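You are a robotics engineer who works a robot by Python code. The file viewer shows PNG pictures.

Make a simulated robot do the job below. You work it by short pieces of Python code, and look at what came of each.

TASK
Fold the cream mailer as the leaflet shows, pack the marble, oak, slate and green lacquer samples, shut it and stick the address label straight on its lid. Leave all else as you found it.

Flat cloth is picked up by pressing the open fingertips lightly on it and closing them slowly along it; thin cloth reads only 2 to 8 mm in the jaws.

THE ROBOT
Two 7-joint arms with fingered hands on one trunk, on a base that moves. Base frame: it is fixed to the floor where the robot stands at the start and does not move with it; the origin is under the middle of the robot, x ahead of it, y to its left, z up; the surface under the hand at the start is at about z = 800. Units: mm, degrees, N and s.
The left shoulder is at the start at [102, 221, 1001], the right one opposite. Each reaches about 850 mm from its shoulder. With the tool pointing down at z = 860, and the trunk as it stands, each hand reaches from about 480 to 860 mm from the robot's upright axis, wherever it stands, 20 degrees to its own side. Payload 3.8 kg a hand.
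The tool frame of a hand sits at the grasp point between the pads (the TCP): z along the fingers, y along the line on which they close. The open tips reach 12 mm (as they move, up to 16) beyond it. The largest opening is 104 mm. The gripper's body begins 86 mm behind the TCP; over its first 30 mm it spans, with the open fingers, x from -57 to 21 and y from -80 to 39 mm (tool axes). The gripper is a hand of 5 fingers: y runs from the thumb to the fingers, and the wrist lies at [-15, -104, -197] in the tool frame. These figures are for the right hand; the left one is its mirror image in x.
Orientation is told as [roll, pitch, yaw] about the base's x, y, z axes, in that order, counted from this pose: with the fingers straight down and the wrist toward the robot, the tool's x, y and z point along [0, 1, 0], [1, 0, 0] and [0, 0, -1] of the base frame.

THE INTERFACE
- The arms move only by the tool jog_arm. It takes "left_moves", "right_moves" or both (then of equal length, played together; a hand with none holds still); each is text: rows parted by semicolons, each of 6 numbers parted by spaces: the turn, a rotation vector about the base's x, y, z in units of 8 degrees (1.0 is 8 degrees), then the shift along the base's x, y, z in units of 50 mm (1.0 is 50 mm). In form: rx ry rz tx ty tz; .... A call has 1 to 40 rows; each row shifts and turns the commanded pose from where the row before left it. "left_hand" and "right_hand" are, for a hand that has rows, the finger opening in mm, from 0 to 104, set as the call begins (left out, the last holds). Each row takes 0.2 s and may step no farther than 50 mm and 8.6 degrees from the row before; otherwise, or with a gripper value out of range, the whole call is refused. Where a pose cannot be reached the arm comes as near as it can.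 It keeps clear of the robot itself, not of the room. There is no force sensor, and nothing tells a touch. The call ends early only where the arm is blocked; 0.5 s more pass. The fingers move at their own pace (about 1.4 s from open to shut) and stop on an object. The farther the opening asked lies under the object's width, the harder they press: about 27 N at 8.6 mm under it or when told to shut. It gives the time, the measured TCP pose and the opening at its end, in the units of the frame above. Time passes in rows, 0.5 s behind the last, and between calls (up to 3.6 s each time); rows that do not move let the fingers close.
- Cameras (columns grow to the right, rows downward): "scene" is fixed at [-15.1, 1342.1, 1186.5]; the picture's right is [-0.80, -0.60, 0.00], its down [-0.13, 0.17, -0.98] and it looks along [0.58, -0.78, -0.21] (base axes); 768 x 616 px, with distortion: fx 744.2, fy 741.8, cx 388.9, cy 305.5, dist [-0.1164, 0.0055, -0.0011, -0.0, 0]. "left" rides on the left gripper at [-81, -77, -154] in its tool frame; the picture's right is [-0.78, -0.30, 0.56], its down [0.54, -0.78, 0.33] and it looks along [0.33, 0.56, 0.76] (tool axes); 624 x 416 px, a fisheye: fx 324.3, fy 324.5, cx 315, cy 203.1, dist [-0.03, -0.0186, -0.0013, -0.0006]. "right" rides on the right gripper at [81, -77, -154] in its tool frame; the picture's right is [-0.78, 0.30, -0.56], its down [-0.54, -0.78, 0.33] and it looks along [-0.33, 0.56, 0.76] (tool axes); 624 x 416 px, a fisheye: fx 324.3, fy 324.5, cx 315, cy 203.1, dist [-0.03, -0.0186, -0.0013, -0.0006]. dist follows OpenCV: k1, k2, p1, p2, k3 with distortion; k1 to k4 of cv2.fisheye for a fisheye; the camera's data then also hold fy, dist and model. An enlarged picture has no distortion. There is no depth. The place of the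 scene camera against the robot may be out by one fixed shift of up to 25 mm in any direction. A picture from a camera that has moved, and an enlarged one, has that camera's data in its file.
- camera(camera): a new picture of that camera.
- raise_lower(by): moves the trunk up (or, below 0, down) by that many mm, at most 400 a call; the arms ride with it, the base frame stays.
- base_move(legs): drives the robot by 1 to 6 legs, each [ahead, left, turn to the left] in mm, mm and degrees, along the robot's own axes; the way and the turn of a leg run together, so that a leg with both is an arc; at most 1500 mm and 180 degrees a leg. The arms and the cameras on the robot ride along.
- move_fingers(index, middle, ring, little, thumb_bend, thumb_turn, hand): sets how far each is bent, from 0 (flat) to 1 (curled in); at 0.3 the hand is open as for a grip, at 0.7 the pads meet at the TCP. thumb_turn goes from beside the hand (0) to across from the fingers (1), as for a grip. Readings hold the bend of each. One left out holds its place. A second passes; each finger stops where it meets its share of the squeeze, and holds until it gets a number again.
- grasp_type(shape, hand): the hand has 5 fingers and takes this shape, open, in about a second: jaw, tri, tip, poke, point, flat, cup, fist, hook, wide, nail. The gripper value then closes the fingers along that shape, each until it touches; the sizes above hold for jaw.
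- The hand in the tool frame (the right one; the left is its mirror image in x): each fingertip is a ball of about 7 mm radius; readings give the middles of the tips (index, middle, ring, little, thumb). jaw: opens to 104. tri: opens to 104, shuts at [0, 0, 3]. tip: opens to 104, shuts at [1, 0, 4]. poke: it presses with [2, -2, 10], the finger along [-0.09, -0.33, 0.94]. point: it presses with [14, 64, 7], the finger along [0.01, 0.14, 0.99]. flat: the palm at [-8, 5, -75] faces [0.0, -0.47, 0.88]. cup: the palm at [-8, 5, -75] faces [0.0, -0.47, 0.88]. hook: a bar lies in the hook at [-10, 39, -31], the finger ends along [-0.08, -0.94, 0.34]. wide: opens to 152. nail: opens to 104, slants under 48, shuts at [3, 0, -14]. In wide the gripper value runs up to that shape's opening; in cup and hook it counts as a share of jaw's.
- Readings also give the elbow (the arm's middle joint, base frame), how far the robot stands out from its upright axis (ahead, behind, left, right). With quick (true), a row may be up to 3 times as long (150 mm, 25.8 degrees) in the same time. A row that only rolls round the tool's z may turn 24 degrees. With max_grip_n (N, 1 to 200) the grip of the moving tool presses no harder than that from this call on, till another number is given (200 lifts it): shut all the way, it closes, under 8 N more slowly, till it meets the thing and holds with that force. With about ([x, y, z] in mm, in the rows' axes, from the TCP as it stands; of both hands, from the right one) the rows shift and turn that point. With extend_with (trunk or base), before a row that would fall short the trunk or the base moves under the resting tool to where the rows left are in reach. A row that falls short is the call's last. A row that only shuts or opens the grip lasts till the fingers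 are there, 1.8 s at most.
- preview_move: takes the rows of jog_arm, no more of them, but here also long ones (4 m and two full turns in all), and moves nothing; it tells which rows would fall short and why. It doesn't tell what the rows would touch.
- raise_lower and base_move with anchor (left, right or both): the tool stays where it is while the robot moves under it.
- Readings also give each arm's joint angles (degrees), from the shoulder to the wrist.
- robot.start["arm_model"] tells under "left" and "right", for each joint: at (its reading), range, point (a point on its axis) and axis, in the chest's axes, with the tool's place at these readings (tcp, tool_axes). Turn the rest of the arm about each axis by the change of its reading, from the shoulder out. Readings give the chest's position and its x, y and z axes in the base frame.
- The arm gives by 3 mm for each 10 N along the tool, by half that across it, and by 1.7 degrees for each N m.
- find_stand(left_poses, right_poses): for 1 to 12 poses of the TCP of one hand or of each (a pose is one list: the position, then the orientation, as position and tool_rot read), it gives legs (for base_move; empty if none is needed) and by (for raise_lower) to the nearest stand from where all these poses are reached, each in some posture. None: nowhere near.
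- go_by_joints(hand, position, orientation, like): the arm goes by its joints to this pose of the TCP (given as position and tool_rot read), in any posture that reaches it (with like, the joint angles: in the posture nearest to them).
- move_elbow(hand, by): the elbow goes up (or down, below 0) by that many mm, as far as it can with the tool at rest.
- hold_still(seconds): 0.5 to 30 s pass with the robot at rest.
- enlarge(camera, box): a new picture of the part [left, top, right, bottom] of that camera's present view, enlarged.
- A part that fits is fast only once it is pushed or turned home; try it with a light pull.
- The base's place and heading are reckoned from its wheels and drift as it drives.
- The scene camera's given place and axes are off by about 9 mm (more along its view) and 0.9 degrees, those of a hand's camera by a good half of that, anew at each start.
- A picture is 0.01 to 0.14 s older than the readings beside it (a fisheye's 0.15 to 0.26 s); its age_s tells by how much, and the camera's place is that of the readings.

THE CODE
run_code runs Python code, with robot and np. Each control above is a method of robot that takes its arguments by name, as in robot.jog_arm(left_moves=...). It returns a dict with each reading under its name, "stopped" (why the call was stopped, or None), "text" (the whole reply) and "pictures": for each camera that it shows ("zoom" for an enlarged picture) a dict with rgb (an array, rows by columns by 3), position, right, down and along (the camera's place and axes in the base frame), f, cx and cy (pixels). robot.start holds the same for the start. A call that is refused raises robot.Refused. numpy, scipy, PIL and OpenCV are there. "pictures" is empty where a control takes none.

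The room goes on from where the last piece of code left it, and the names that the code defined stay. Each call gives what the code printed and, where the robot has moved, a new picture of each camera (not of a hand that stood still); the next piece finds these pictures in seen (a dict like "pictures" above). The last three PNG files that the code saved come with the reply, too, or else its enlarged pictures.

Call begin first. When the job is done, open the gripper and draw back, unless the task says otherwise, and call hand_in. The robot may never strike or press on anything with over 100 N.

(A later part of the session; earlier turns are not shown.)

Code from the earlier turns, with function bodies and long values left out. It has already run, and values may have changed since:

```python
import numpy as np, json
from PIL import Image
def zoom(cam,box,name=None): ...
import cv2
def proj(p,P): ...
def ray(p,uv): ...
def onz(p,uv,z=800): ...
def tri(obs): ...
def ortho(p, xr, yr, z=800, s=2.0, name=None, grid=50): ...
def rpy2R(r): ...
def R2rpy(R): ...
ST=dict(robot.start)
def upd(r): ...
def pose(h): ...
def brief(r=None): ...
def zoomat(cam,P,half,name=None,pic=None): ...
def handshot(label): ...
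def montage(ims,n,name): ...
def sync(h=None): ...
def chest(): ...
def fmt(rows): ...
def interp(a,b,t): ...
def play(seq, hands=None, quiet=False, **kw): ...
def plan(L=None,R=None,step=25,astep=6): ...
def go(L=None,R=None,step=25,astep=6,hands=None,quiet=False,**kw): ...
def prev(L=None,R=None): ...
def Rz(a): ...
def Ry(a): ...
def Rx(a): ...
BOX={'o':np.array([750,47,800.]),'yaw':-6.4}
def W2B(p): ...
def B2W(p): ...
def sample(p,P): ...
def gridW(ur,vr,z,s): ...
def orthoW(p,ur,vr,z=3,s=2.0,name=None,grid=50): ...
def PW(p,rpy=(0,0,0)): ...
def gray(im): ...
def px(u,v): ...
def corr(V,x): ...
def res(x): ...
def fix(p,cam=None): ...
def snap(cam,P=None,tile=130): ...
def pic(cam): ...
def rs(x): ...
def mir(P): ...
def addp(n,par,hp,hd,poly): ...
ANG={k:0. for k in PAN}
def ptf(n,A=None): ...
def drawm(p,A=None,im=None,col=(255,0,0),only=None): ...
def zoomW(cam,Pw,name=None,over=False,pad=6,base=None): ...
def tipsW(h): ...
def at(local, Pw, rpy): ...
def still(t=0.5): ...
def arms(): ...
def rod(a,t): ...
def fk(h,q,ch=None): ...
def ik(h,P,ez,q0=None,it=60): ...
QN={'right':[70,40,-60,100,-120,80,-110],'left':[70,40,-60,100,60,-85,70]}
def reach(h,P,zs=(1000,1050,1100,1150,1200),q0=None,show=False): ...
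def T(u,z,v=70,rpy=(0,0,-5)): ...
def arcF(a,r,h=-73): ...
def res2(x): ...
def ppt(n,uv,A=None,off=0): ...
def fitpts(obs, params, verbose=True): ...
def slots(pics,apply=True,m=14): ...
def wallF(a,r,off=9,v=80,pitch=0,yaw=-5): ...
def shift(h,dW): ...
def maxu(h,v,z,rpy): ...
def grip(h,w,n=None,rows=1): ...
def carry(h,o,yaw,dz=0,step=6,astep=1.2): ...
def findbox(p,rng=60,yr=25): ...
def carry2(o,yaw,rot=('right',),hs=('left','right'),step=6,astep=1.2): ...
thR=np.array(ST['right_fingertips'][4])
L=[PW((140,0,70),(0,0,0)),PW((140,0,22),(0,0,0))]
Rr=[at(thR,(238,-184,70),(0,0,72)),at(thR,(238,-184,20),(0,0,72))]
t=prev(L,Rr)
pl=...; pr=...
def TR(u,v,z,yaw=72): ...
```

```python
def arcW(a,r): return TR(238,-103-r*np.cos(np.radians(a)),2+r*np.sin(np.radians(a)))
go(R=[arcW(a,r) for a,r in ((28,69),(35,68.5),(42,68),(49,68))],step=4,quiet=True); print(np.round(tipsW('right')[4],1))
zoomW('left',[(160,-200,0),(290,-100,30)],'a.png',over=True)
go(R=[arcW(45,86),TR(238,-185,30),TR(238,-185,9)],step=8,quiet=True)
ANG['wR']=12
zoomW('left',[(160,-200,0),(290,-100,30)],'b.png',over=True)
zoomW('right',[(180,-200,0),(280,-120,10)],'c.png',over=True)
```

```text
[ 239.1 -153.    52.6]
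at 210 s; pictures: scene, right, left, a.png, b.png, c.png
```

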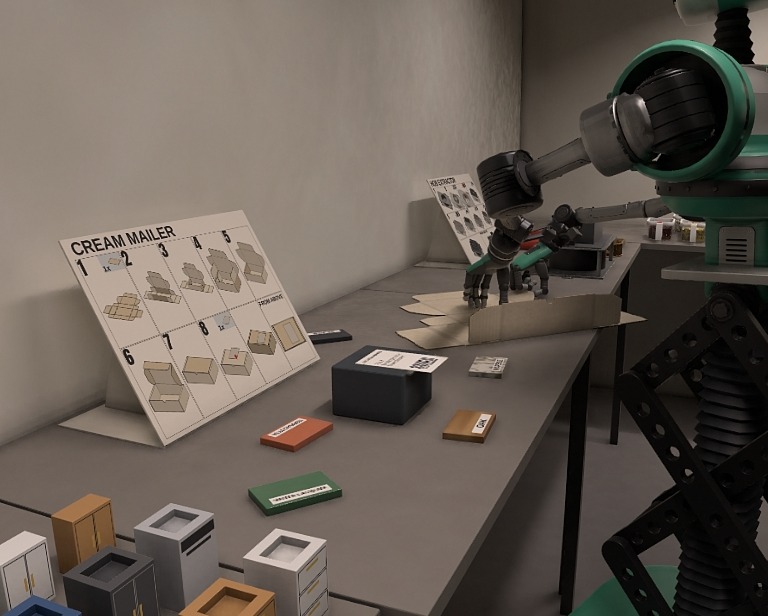

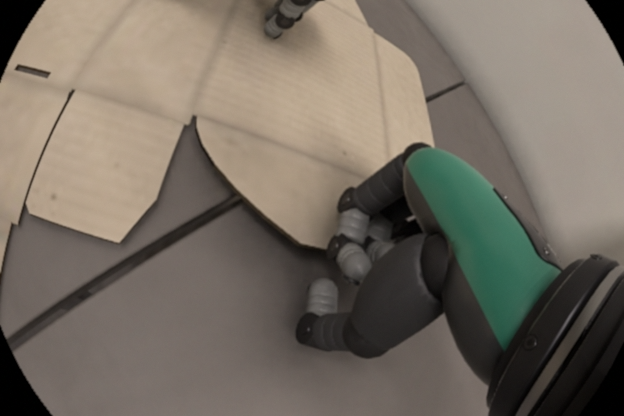

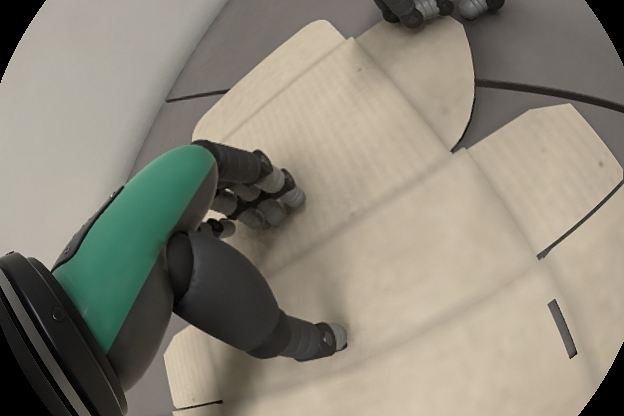

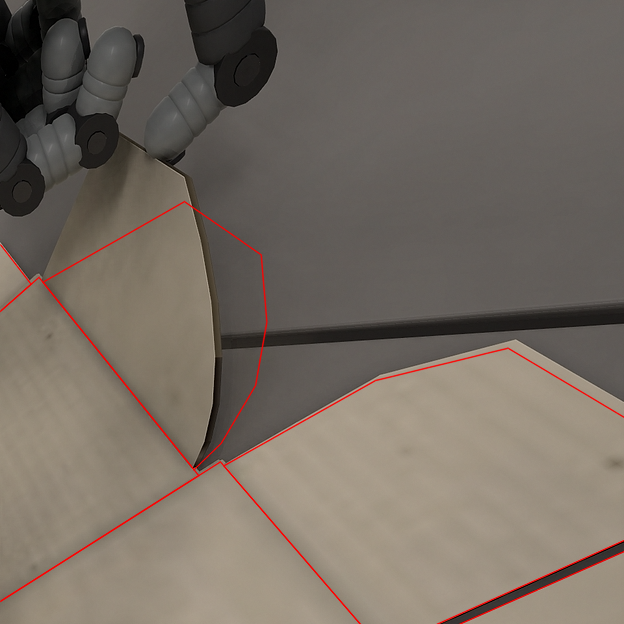

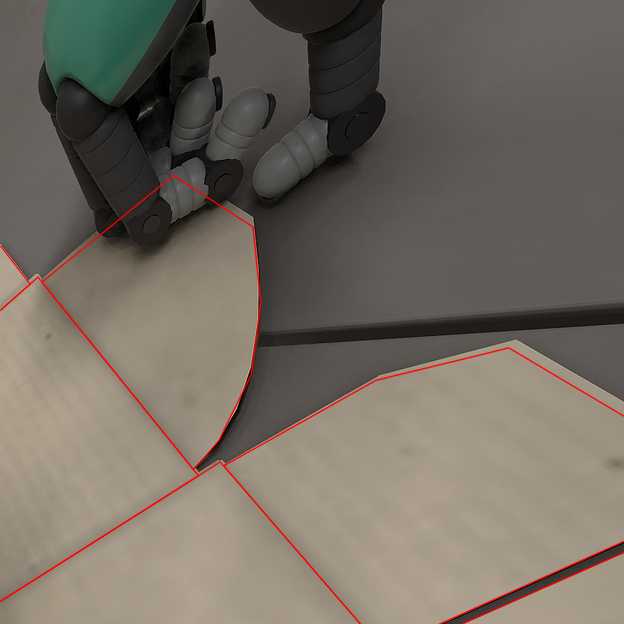

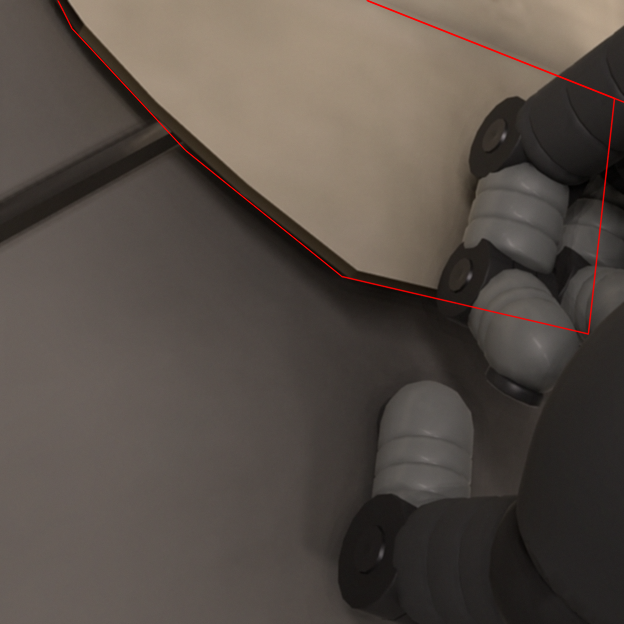

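```python
ANG['wR']=13
go(shift('left',(0,0,25)),step=8,quiet=True); sync('left')
go([PW((60,30,45),(0,0,-30)),PW((-15,45,40),(0,0,-75)),PW((-15,45,20),(0,0,-75))],quiet=True); still(); sync('left')
go(PW((-15,45,7),(0,0,-75)),step=4,quiet=True)
pl,pr=snap('left'),snap('right'); slots([pl,pr])
def onB(a,s,v,off,roll,yaw=72,pitch=0,local=None):
    ar=np.radians(a); P=(77+s*np.cos(ar)+off*np.sin(ar),v,max(8.5,1.5+s*np.sin(ar)-off*np.cos(ar)))
    R=Rz(BOX['yaw'])@Ry(-roll)@rpy2R((0,pitch,yaw)); l=thR if local is None else local
    return (W2B(P)-R@l,R)
go(R=[TR(228,-185,8.5),TR(228,-162,8.5)],step=5,quiet=True); print(np.round(tipsW('right')[4],1))
zoomW('right',[(180,-200,0),(280,-120,10)],'a.png',over=True)
go(R=[onB(4,151,-156,0,2,pitch=-4),onB(10,151,-153,0,7,pitch=-8),onB(20,151,-153,0,12,pitch=-8)],step=5)
ANG['B']=14
zoomW('scene',[(-77,200,0),(380,-100,100),(380,100,100),(0,-270,0)],'b.png',True)
```

```text
left (41, 107) 0.0 1.2 c=0.95
left (41, -107) 1.0 0.5 c=0.95
right (41, -107) 1.0 -1.2 c=0.96
shift [ 0.5  -0.02  0.27]
[ 226.5 -163.7   10.7]
t=220.6 stop=None
 l p=[644.8, 43.1, 815.0] rot=[0.6, -0.7, -105.0] w=81.2 err=[ 0.6 -0.9  8. ] aerr=[-0.8 -0.4  0.1]
 r p=[769.9, -232.0, 844.5] rot=[-11.9, -11.8, 44.0] w=14.7 err=[ 0.1 -1.9  1.1] aerr=[ 0.  -0.4 -0.2]
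at 221 s; pictures: scene, right, left, a.png, b.png
```

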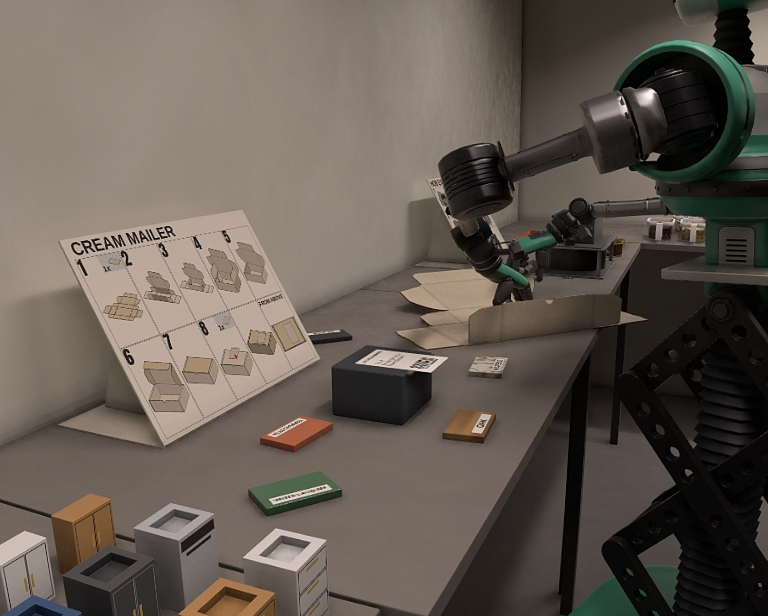

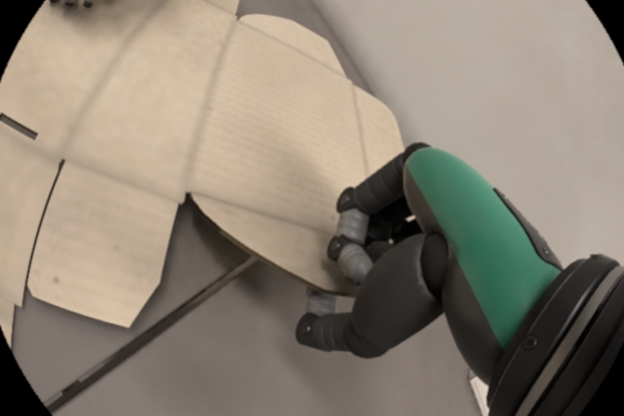

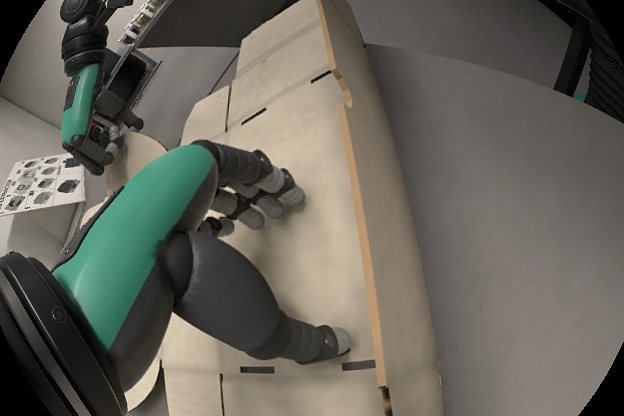

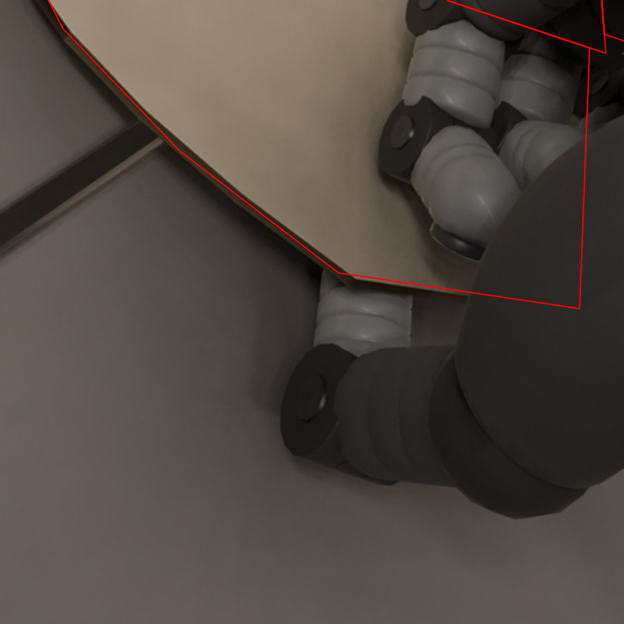

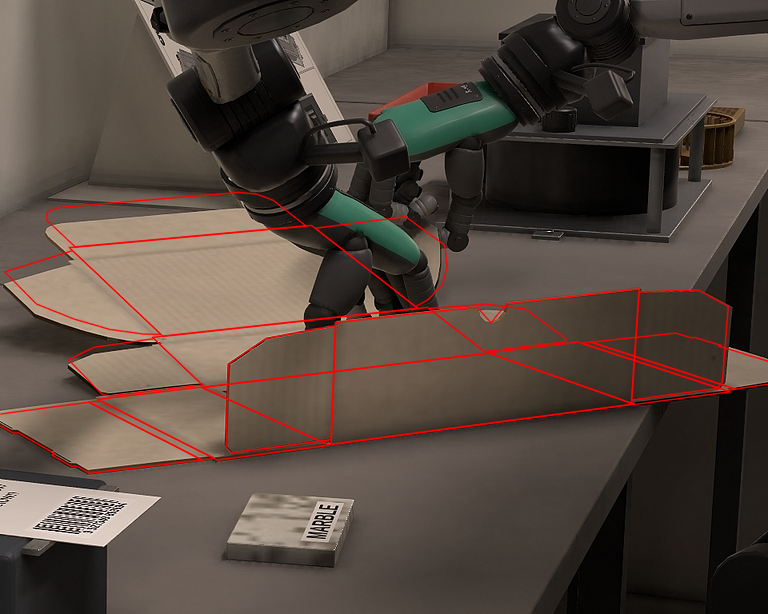

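```python
def onP(n,uv,off,A,Rw,local):
    A2=dict(ANG); A2.update(A); P=ppt(n,uv,A2,off); R=Rz(BOX['yaw'])@Rw
    return (W2B(P)-R@np.array(local),R)
def wg(a,u,v,w,roll,pitch=-10,yaw=72,lid=0): return onP('wR',(u,v),-9,dict(B=a,lid=lid,wR=w),Ry(-roll)@rpy2R((0,pitch,yaw)),thR)
P=wg(12,228,-160,32,12,-8); print(B2W(P[0]+P[1]@thR),tipsW('right')[4])
go(R=[wg(18,215,-156,32,14),wg(26,203,-149,32,18,yaw=68),wg(36,200,-147,32,24,yaw=68),wg(45,200,-147,32,30,yaw=68)],step=5)
ANG.update(B=45,wR=32)
zoomW('scene',[(-77,200,0),(300,-100,220),(300,100,220),(0,-270,0)],'b.png',True)
Image.fromarray(np.hstack([drawm(snap('left')),drawm(snap('right'))])).save('a.png')
```

```text
[ 220.00710435 -156.10801486   54.97435706] [ 219.13231602 -155.2519347    53.71892662]
t=225.1 stop=None
 l p=[644.8, 41.4, 813.4] rot=[0.5, -0.5, -105.1] w=80.6 err=[ 0.6 -2.6  6.4] aerr=[-0.6 -0.4 -0. ]
 r p=[718.2, -193.7, 895.9] rot=[-29.5, -19.8, 45.8] w=14.2 err=[-1.2 -1.3  0.6] aerr=[ 0.2 -0.2 -0.1]
at 225 s; pictures: scene, right, b.png, a.png
```

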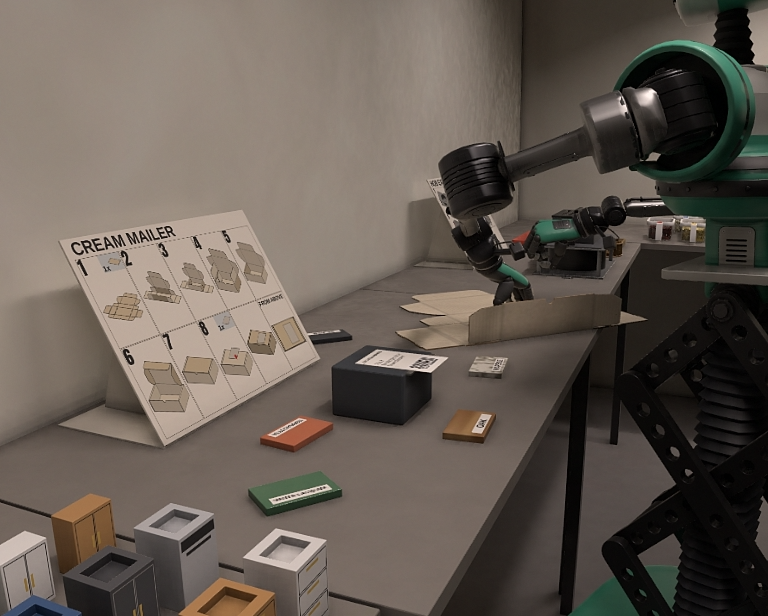

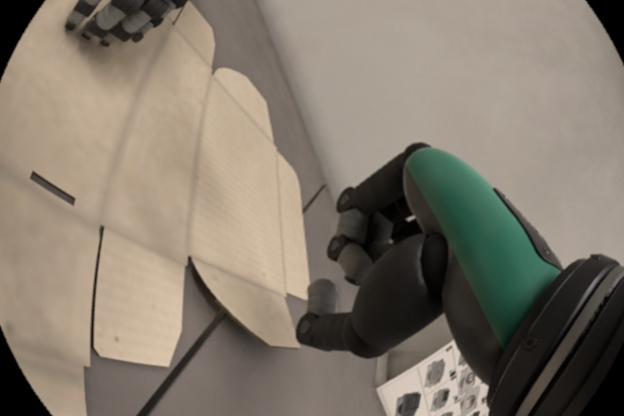

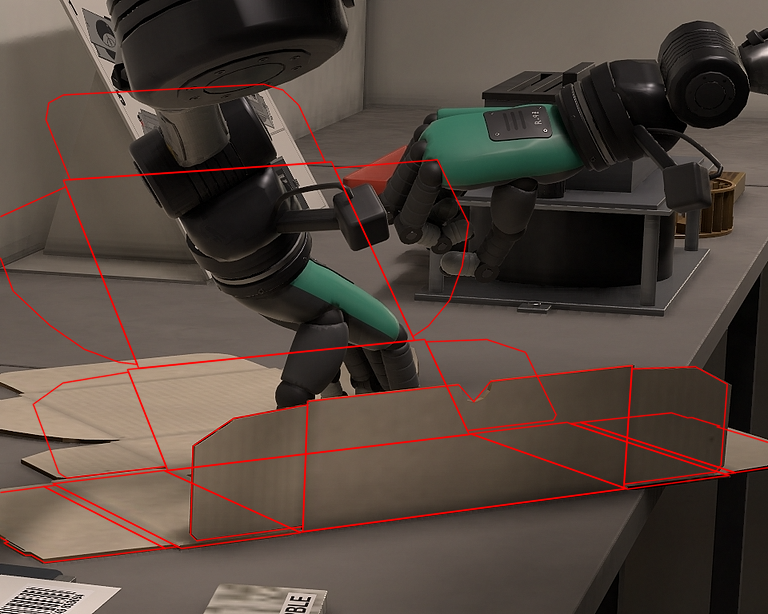

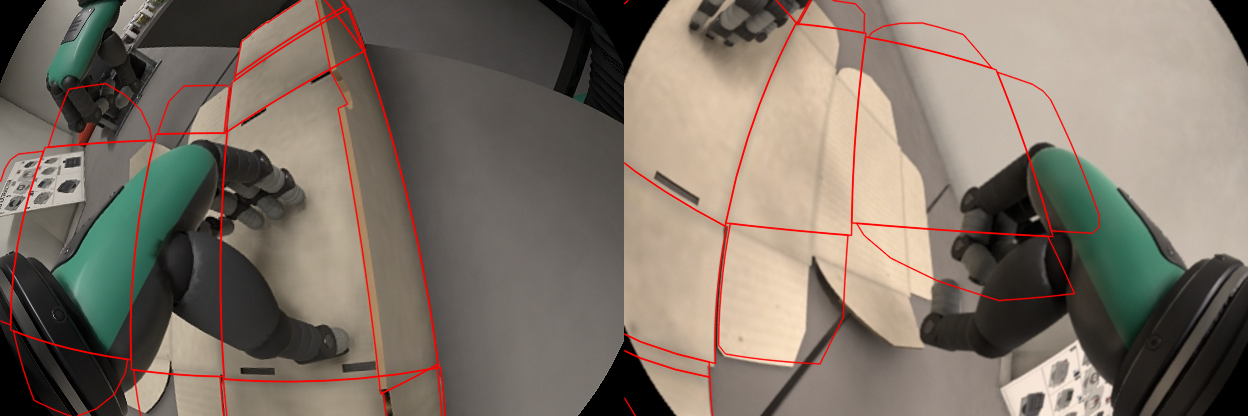

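```python
ANG.update(B=0,wR=22)
go(R=PW((205,-290,90),(0,0,85)),quiet=True)
upd(robot.grasp_type(shape='flat',hand='right')); still(1.5); print(ST['right_bend'],ST['right_fingertips'])
upd(robot.move_fingers(hand='right',index=0.0,middle=0.0,ring=0.0,little=0.0,thumb_bend=0.2,thumb_turn=0.0)); still(1); print(ST['right_bend'],ST['right_fingertips']); sync('right')
pl,pr=snap('left'),snap('right'); slots([pl,pr])
zoomW('right',[(150,-200,0),(300,-100,30)],'a.png',over=True)
zoomW('scene',[(205,-180,50),(205,-380,200)],'b.png',pad=20)
```

```text
[0.0, 0.0, 0.0, 0.0, 0.7, 0.0] [[12.3, 96.1, -25.2], [-11.7, 105.7, -18.7], [-33.1, 97.5, -23.9], [-55.7, 75.1, -35.9], [41.3, 56.1, -47.2]]
[0.0, 0.0, 0.0, 0.0, 0.22, 0.05] [[12.3, 96.1, -25.2], [-11.7, 105.7, -18.7], [-33.1, 97.5, -23.9], [-55.1, 76.0, -37.2], [108.2, -35.5, -85.5]]
left (41, 107) 0.3 1.2 c=0.95
left (41, -107) 0.0 0.2 c=0.95
right (41, -107) -1.0 -0.8 c=0.96
right (-41, -107) -0.3 -0.8 c=0.86
shift [-0.16 -0.05 -0.09]
at 232 s; pictures: scene, right, left, a.png, b.png
```

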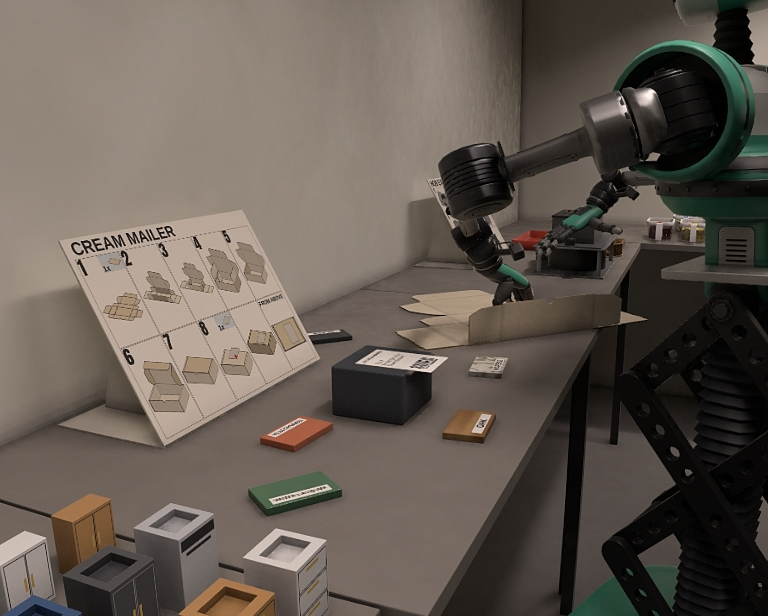

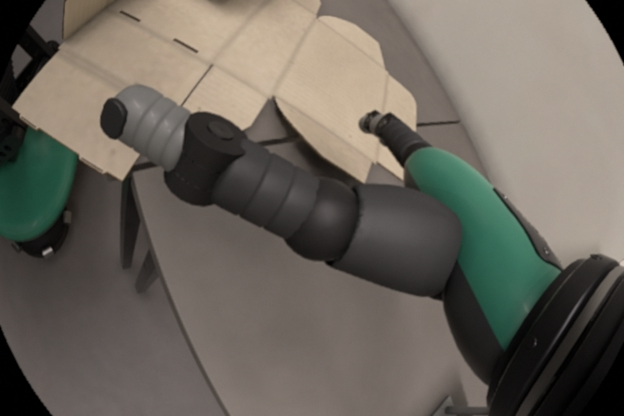

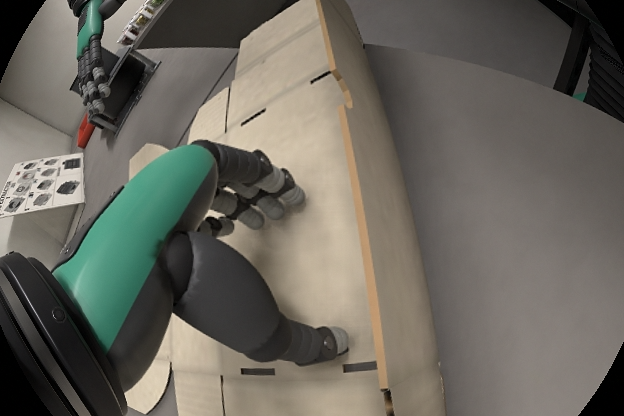

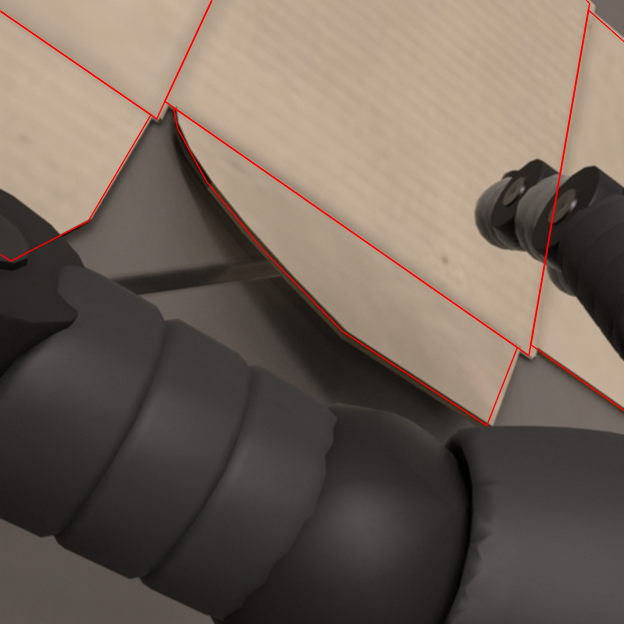

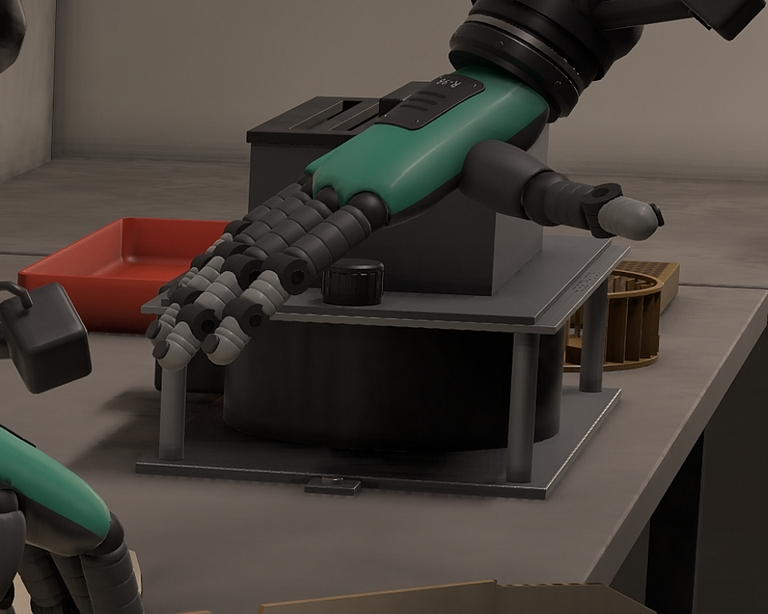

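```python
upd(robot.grasp_type(shape='flat',hand='right')); still(1.5); print(ST['right_fingertips']); sync('right')
sc=pic('scene')
for uv in ((527,275),(603,280),(614,262)): print(np.round(onz(sc,uv,803)))
iF=np.array(ST['right_fingertips'][0]); mF=np.array(ST['right_fingertips'][1])
def fb(a,s,v,roll,pitch=-10,yaw=85,off=9.5): return onB(a,s,v,off,roll,yaw,pitch,local=iF)
def desc(h,P):
    q,e,m,pts=ik(h,P,1100,QN['left']); cam=P[0]+P[1]@np.array([81 if h=='right' else -81,-77,-154])
    print('e%.0f j%d/%d'%(e,m.argmin()+1,m.min()),'wrist',np.round(pts[5]),'W',np.round(B2W(pts[5])),'camW',np.round(B2W(cam)),'tips',np.round(B2W(np.array(ST[h+'_fingertips'])@P[1].T+P[0])[[0,1,4]]).tolist())
for args in ((0,150,-195,0,-12),(0,150,-120,0,-12),(20,130,-95,10,-12),(45,110,-90,20),(70,100,-90,30),(90,95,-90,35,0),(115,95,-90,40,0),(138,95,-90,40,0)):
    print(args,end=' '); desc('right',fb(*args))
```

```text
[[12.3, 96.1, -25.2], [-11.7, 105.7, -18.7], [-33.1, 97.5, -23.9], [-55.1, 76.0, -37.2], [39.7, 56.3, -47.8]]
[ 892. -530.  803.]
[ 685. -582.  803.]
[ 766. -895.  803.]
(0, 150, -195, 0, -12) e0 j5/11 wrist [ 624. -491.  935.] W [ 234. -428.  135.] camW [ 141. -384.   98.] tips [[227.0, -195.0, 8.0], [252.0, -186.0, 4.0], [196.0, -236.0, 22.0]]
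(0, 150, -120, 0, -12) e0 j5/15 wrist [ 661. -426.  935.] W [ 234. -353.  135.] camW [ 141. -309.   98.] tips [[227.0, -120.0, 8.0], [252.0, -111.0, 4.0], [196.0, -161.0, 22.0]]
(20, 130, -95, 10, -12) e0 j5/35 wrist [ 633. -381.  963.] W [ 187. -328.  163.] camW [ 103. -284.  111.] tips [[202.0, -95.0, 37.0], [228.0, -86.0, 37.0], [169.0, -136.0, 45.0]]
(45, 110, -90, 20) e0 j4/52 wrist [ 582. -340. 1002.] W [ 122. -319.  202.] camW [  48. -276.  134.] tips [[161.0, -90.0, 73.0], [186.0, -82.0, 77.0], [127.0, -131.0, 76.0]]
(70, 100, -90, 30) e0 j4/36 wrist [ 527. -309. 1012.] W [  59. -319.  212.] camW [  -2. -276.  133.] tips [[120.0, -90.0, 92.0], [144.0, -82.0, 101.0], [86.0, -131.0, 90.0]]
(90, 95, -90, 35, 0) e0 j4/20 wrist [ 485. -254. 1043.] W [  -4. -292.  243.] camW [ -56. -256.  154.] tips [[87.0, -90.0, 96.0], [110.0, -83.0, 105.0], [48.0, -127.0, 97.0]]
(115, 95, -90, 40, 0) e0 j4/12 wrist [ 439. -227. 1030.] W [ -58. -292.  230.] camW [-101. -256.  137.] tips [[45.0, -90.0, 92.0], [69.0, -83.0, 103.0], [7.0, -127.0, 89.0]]
(138, 95, -90, 40, 0) e0 j4/10 wrist [ 411. -211. 1010.] W [ -91. -292.  210.] camW [-134. -256.  117.] tips [[13.0, -90.0, 72.0], [36.0, -83.0, 83.0], [-25.0, -127.0, 70.0]]
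at 234 s; pictures: scene, right
```

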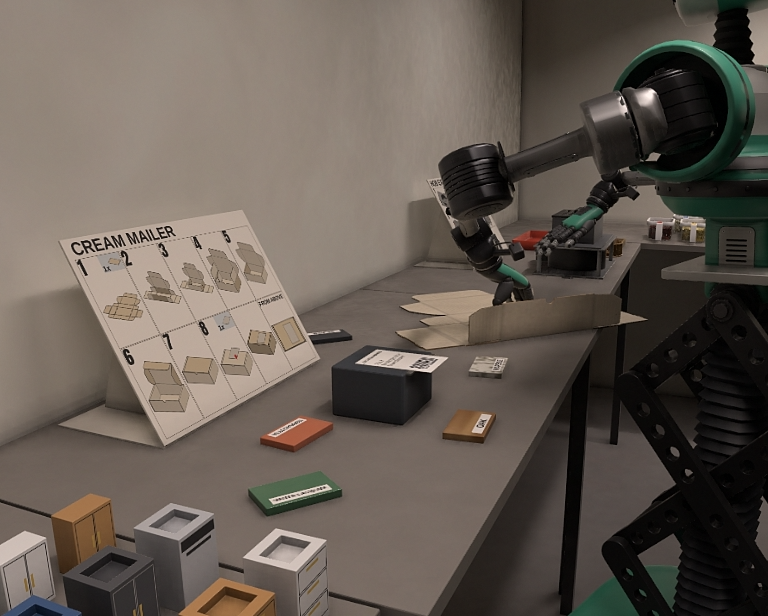

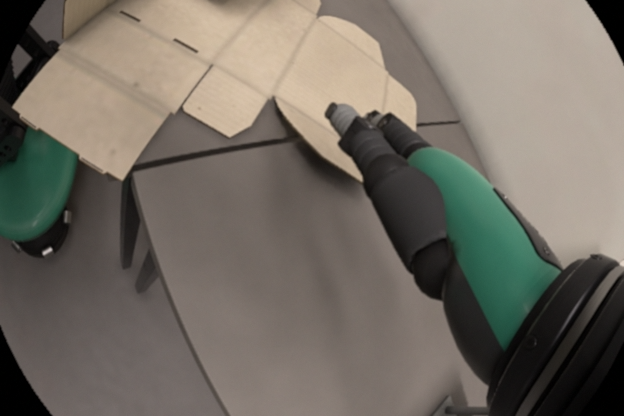

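```python
upd(robot.move_fingers(hand='right',thumb_bend=0.25,thumb_turn=0.0)); still(1); sync('right')
def FI(u,v,z,pitch=-10): return at(iF,(u,v,z),(0,pitch,85))
path=[FI(222,-188,50),FI(222,-188,13),FI(222,-135,13),FI(222,-112,15),FI(220,-95,22),fb(20,135,-88,10)]
t=prev(R=path)
if 'every row' in t:
    go(R=path[:2],step=15,quiet=True); go(R=path[2:],step=6); arms()
ANG.update(B=20,wR=35)
zoomW('scene',[(-77,200,0),(380,-100,130),(380,100,130),(0,-270,0)],'b.png',True)
```

```text
PREV 7 every row is in reach
right fingertips at the last pose, as now bent (base frame): [[770.0, -182.0, 839.0], [795.0, -186.0, 839.0], [807.0, -207.0, 846.0], [810.0, -237.0, 859.0], [609.0, -237.0, 854.0]]
t=243.1 stop=None
 l p=[646.2, 41.6, 813.8] rot=[0.5, -0.6, -104.9] w=81.0 err=[ 2.  -2.4  6.8] aerr=[-0.7 -0.3  0.2]
 r p=[735.0, -267.8, 798.9] rot=[-9.8, -10.7, 56.6] w=155.8 err=[-0.1 -0.9  0.3] aerr=[ 0.2  0.3 -0.2]
left elbow [529.3, 406.8, 1124.8] q [72.1, 30.7, -96.4, 84.6, 105.3, -45.9, -58.9]
right elbow [327.1, -349.1, 1063.4] q [36.1, 48.8, -40.9, 67.4, 104.1, -49.0, -81.3]
at 243 s; pictures: scene, right, b.png
```

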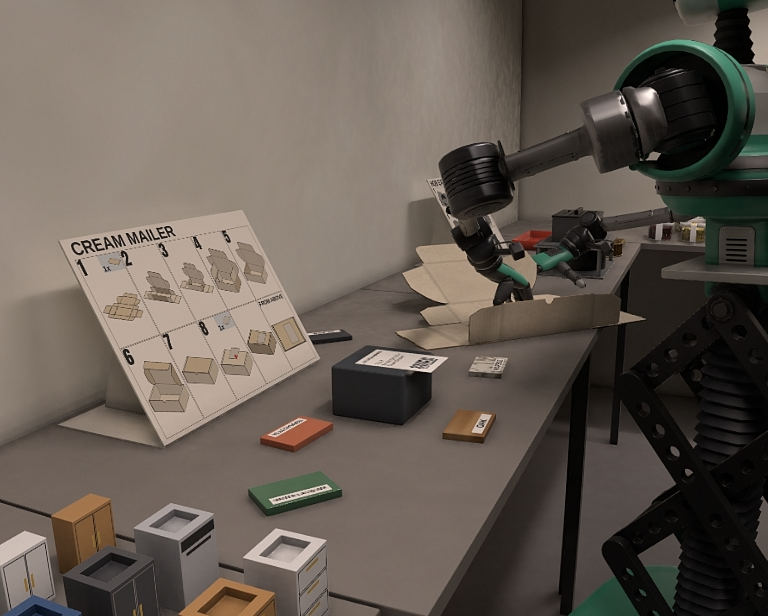

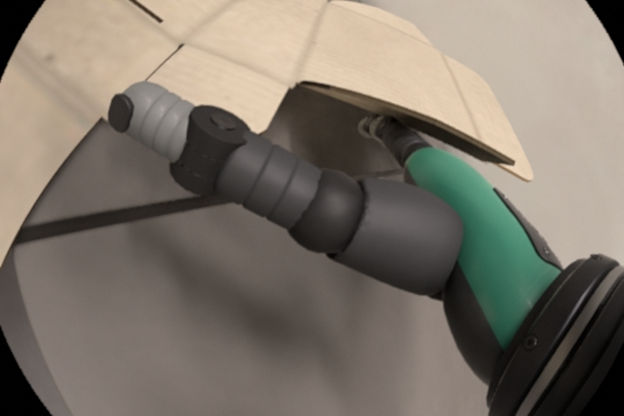

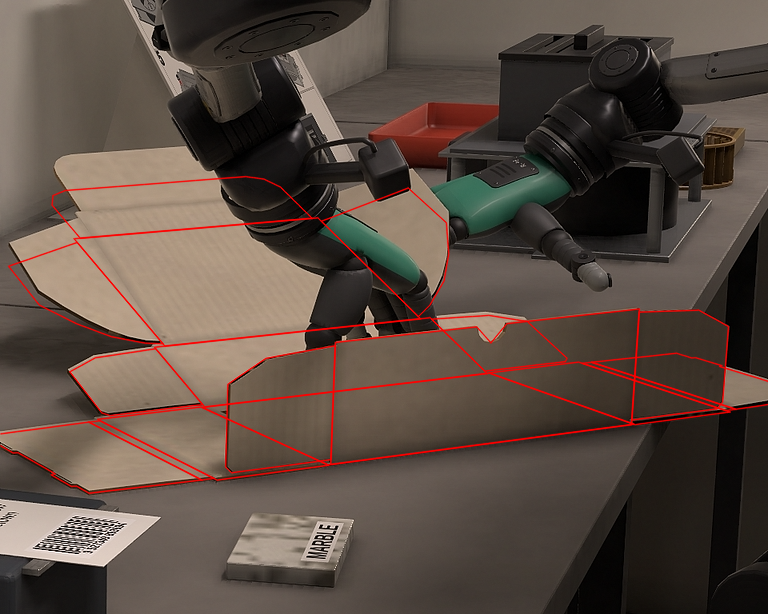

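```python
path=[fb(28,115,-88,10),fb(38,98,-88,10),fb(50,88,-88,10,yaw=87),fb(62,82,-88,10,yaw=90),fb(75,76,-88,8,yaw=90),fb(88,70,-88,5,yaw=90)]
t=prev(R=path)
if 'every row' in t:
    go(R=path,step=6); arms()
ANG.update(B=88,wR=30)
zoomW('scene',[(-77,200,0),(80,-100,300),(80,100,300),(0,-270,0)],'b.png',True)
Image.fromarray(np.hstack([drawm(snap('left')),drawm(snap('right'))])).save('a.png')
```

```text
PREV 6 every row is in reach
right fingertips at the last pose, as now bent (base frame): [[669.0, -125.0, 869.0], [693.0, -125.0, 869.0], [707.0, -144.0, 875.0], [714.0, -175.0, 886.0], [514.0, -192.0, 897.0]]
t=248.6 stop=None
 l p=[645.8, 42.1, 813.8] rot=[0.4, -0.7, -105.2] w=79.0 err=[ 1.6 -1.9  6.8] aerr=[-0.8 -0.2 -0.1]
 r p=[635.5, -209.3, 832.9] rot=[-4.8, -10.3, 60.5] w=156.9 err=[-1.3  0.2  2. ] aerr=[ 0.4  0.1 -0.4]
left elbow [529.3, 406.8, 1124.8] q [71.9, 30.8, -96.3, 84.6, 105.5, -45.9, -59.2]
right elbow [259.1, -391.2, 1107.9] q [24.0, 66.1, -41.4, 97.2, 106.8, -42.9, -68.4]
at 249 s; pictures: scene, right, b.png, a.png
```

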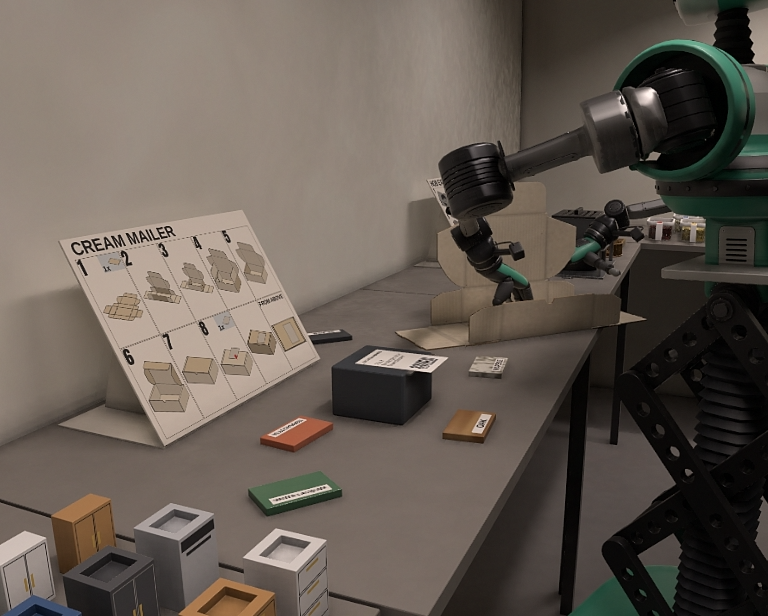

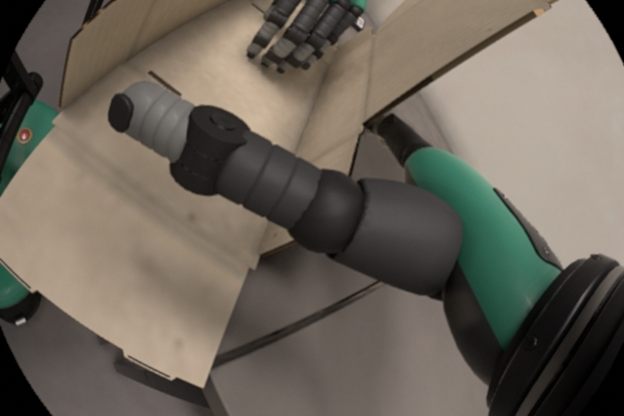

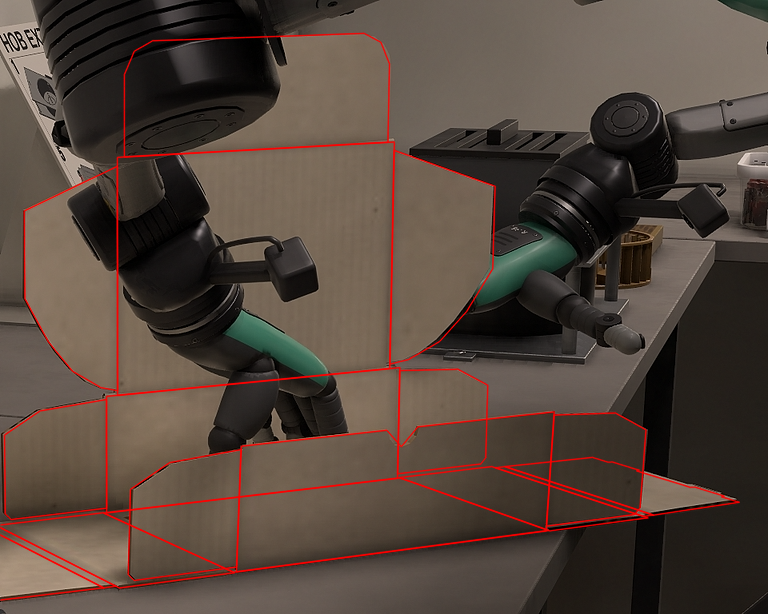

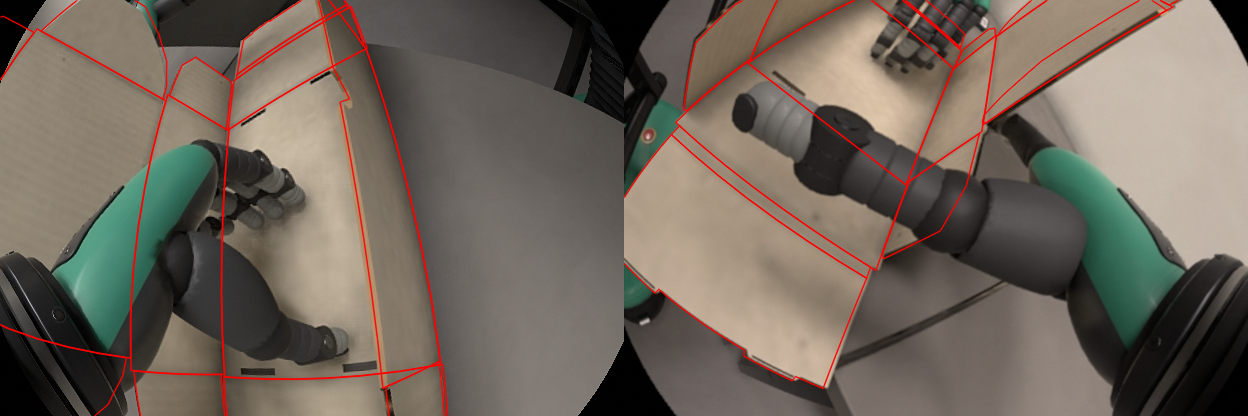

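```python
go(R=[fb(75,72,-88,8,yaw=90),fb(60,74,-88,8,yaw=90)],step=6,quiet=True)
go(shift('left',(0,0,18)),step=6,quiet=True); sync('left')
go([PW((-12,130,30),(0,0,-80)),PW((-12,218,24),(0,0,-85))],hands={'left':52},quiet=True); still(); sync('left')
go(PW((-12,218,7),(0,0,-85)),step=4); print(tipsW('left'))
pl,pr=snap('left'),snap('right'); slots([pl,pr]); ANG['B']=60
Image.fromarray(np.hstack([drawm(pl),drawm(pr)])).save('a.png')
```

```text
t=255.5 stop=None
 l p=[734.3, 190.9, 814.0] rot=[0.1, -0.2, -114.8] w=51.9 err=[ 1.  -1.3  7. ] aerr=[-0.2 -0.   0.1]
 r p=[665.2, -226.9, 823.2] rot=[-8.0, -9.5, 61.8] w=155.1 err=[-2.3  0.3  1.8] aerr=[-0.3  0.3  0.3]
[[-13.46891377 183.97445216   9.50475462]
 [  3.20934397 186.07391743  10.03197776]
 [ 19.65963835 185.05209436  13.86912413]
 [ 35.73457683 186.93697087  25.89591063]
 [-14.44791653 250.85941673  10.88064258]]
right (41, 107) -8.3 5.5 c=0.83
too few slots
at 256 s; pictures: scene, right, left, a.png
```

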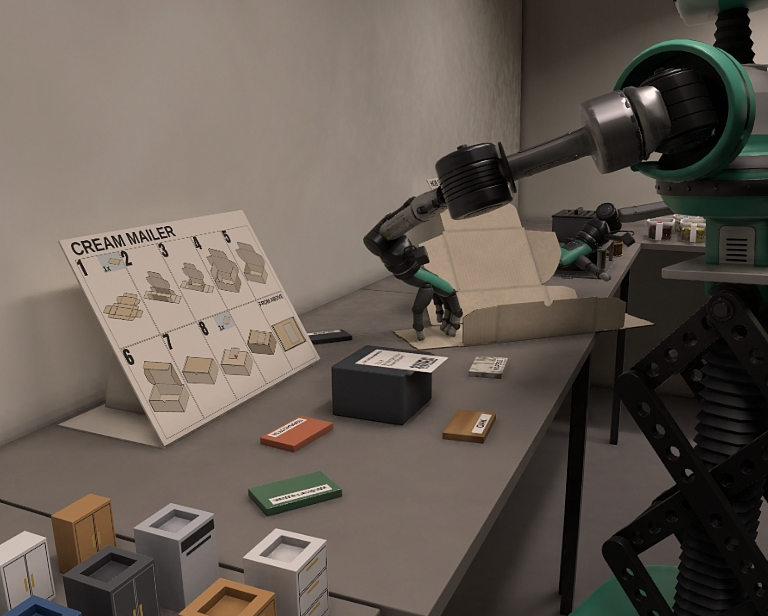

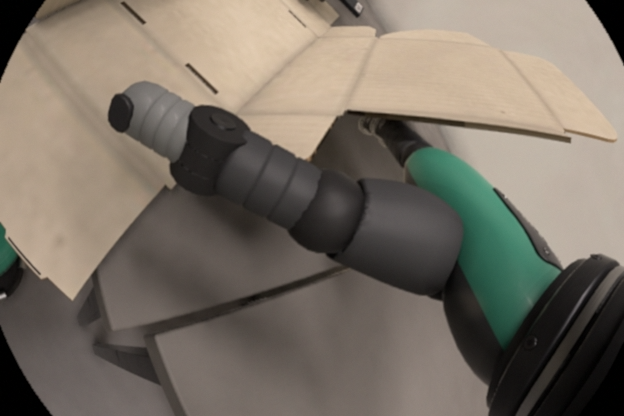

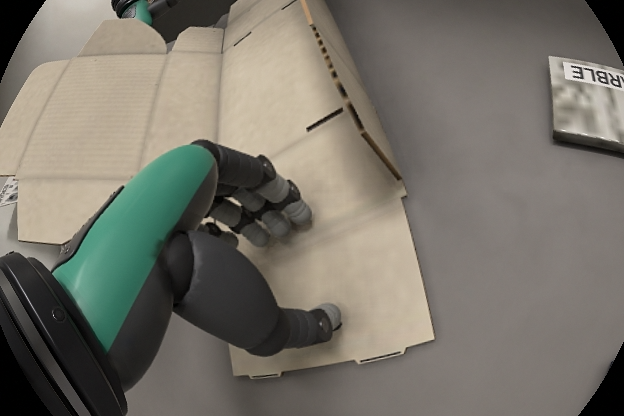

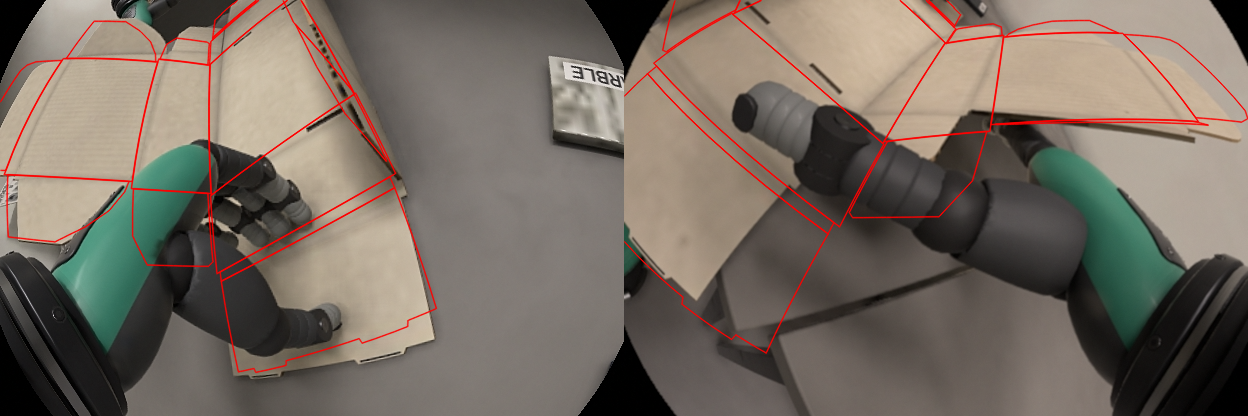

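```python
def findbox(ps,rng=50,yr=15):
    if isinstance(ps,dict): ps=[ps]
    s=1.5; d=0
    for p in ps:
        g=sample(p,W2B(gridW((-140,140),(-190,190),3,s))).astype(np.float32).mean(2)
        bg=cv2.medianBlur(g.astype(np.uint8),21).astype(np.float32)
        d=d+np.clip(bg-cv2.GaussianBlur(g,(0,0),1.5),-5,45)*(bg>90)
    d=cv2.GaussianBlur(d.astype(np.float32),(0,0),1.5)
    best=(-1e9,)
    pts=np.array([(u+du,v) for u in(41,-41) for v in(107,-107) for du in(-13,-6,0,6,13)],float)
    neg=np.array([(u+du,v) for u in(41,-41) for v in(107,-107) for du in(-23,23)],float)
    U,V=np.meshgrid(np.arange(-rng,rng+1.),np.arange(-rng,rng+1.),indexing='ij')
    for yw in np.arange(-yr,yr+.1,0.7):
        sc_=0
        for P,w in ((pts,1),(neg,-1.5)):
            for a,b in P@Rz(yw)[:2,:2].T:
                sc_=sc_+w*cv2.remap(d,((190-(b+V))*s-.5).astype(np.float32),((140-(a+U))*s-.5).astype(np.float32),cv2.INTER_LINEAR)
        i=np.unravel_index(sc_.argmax(),sc_.shape)
        if sc_[i]>best[0]: best=(sc_[i],U[i],V[i],yw)
    print('found',np.round(best,1)); BOX.update(o=W2B([best[1],best[2],0]),yaw=BOX['yaw']+best[3])
findbox([pl,pr]); slots([pl,pr]); print(BOX); ANG['B']=50
Image.fromarray(np.hstack([drawm(pl),drawm(pr)])).save('a.png')
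zoomW('scene',[(-77,200,0),(200,-100,250),(200,100,250),(0,-270,0)],'b.png',True); print(tipsW('right'),tipsW('left'))
```

```text
found [981.3 -18.    9.   -4.5]
left (-41, 107) 1.7 1.5 c=0.88
left (41, -107) -0.3 0.8 c=0.93
right (41, 107) 1.3 0.2 c=0.85
right (41, -107) 0.7 -1.5 c=0.96
right (-41, -107) 3.3 -1.5 c=0.80
shift [ 1.36 -0.09 -0.08]
{'o': array([624.87602282,  13.2089342 , 800.        ]), 'yaw': np.float64(-34.502363856753504)}
[[ 143.97995461  -86.16429676   61.03600411]
 [ 167.08866624  -73.73181508   60.5155752 ]
 [ 188.4680741   -80.85694408   67.17841665]
 [ 210.90439307 -102.40849319   79.63964942]
 [  56.07204362 -230.91093503   82.73254516]] [[-10.81684789 174.86437606   9.50475462]
 [  5.64053938 178.28876501  10.03197776]
 [ 22.11990111 178.58362919  13.86912413]
 [ 37.99302841 181.74594421  25.89591063]
 [-17.13295741 241.45764669  10.88064258]]
at 256 s; pictures: a.png, b.png
```

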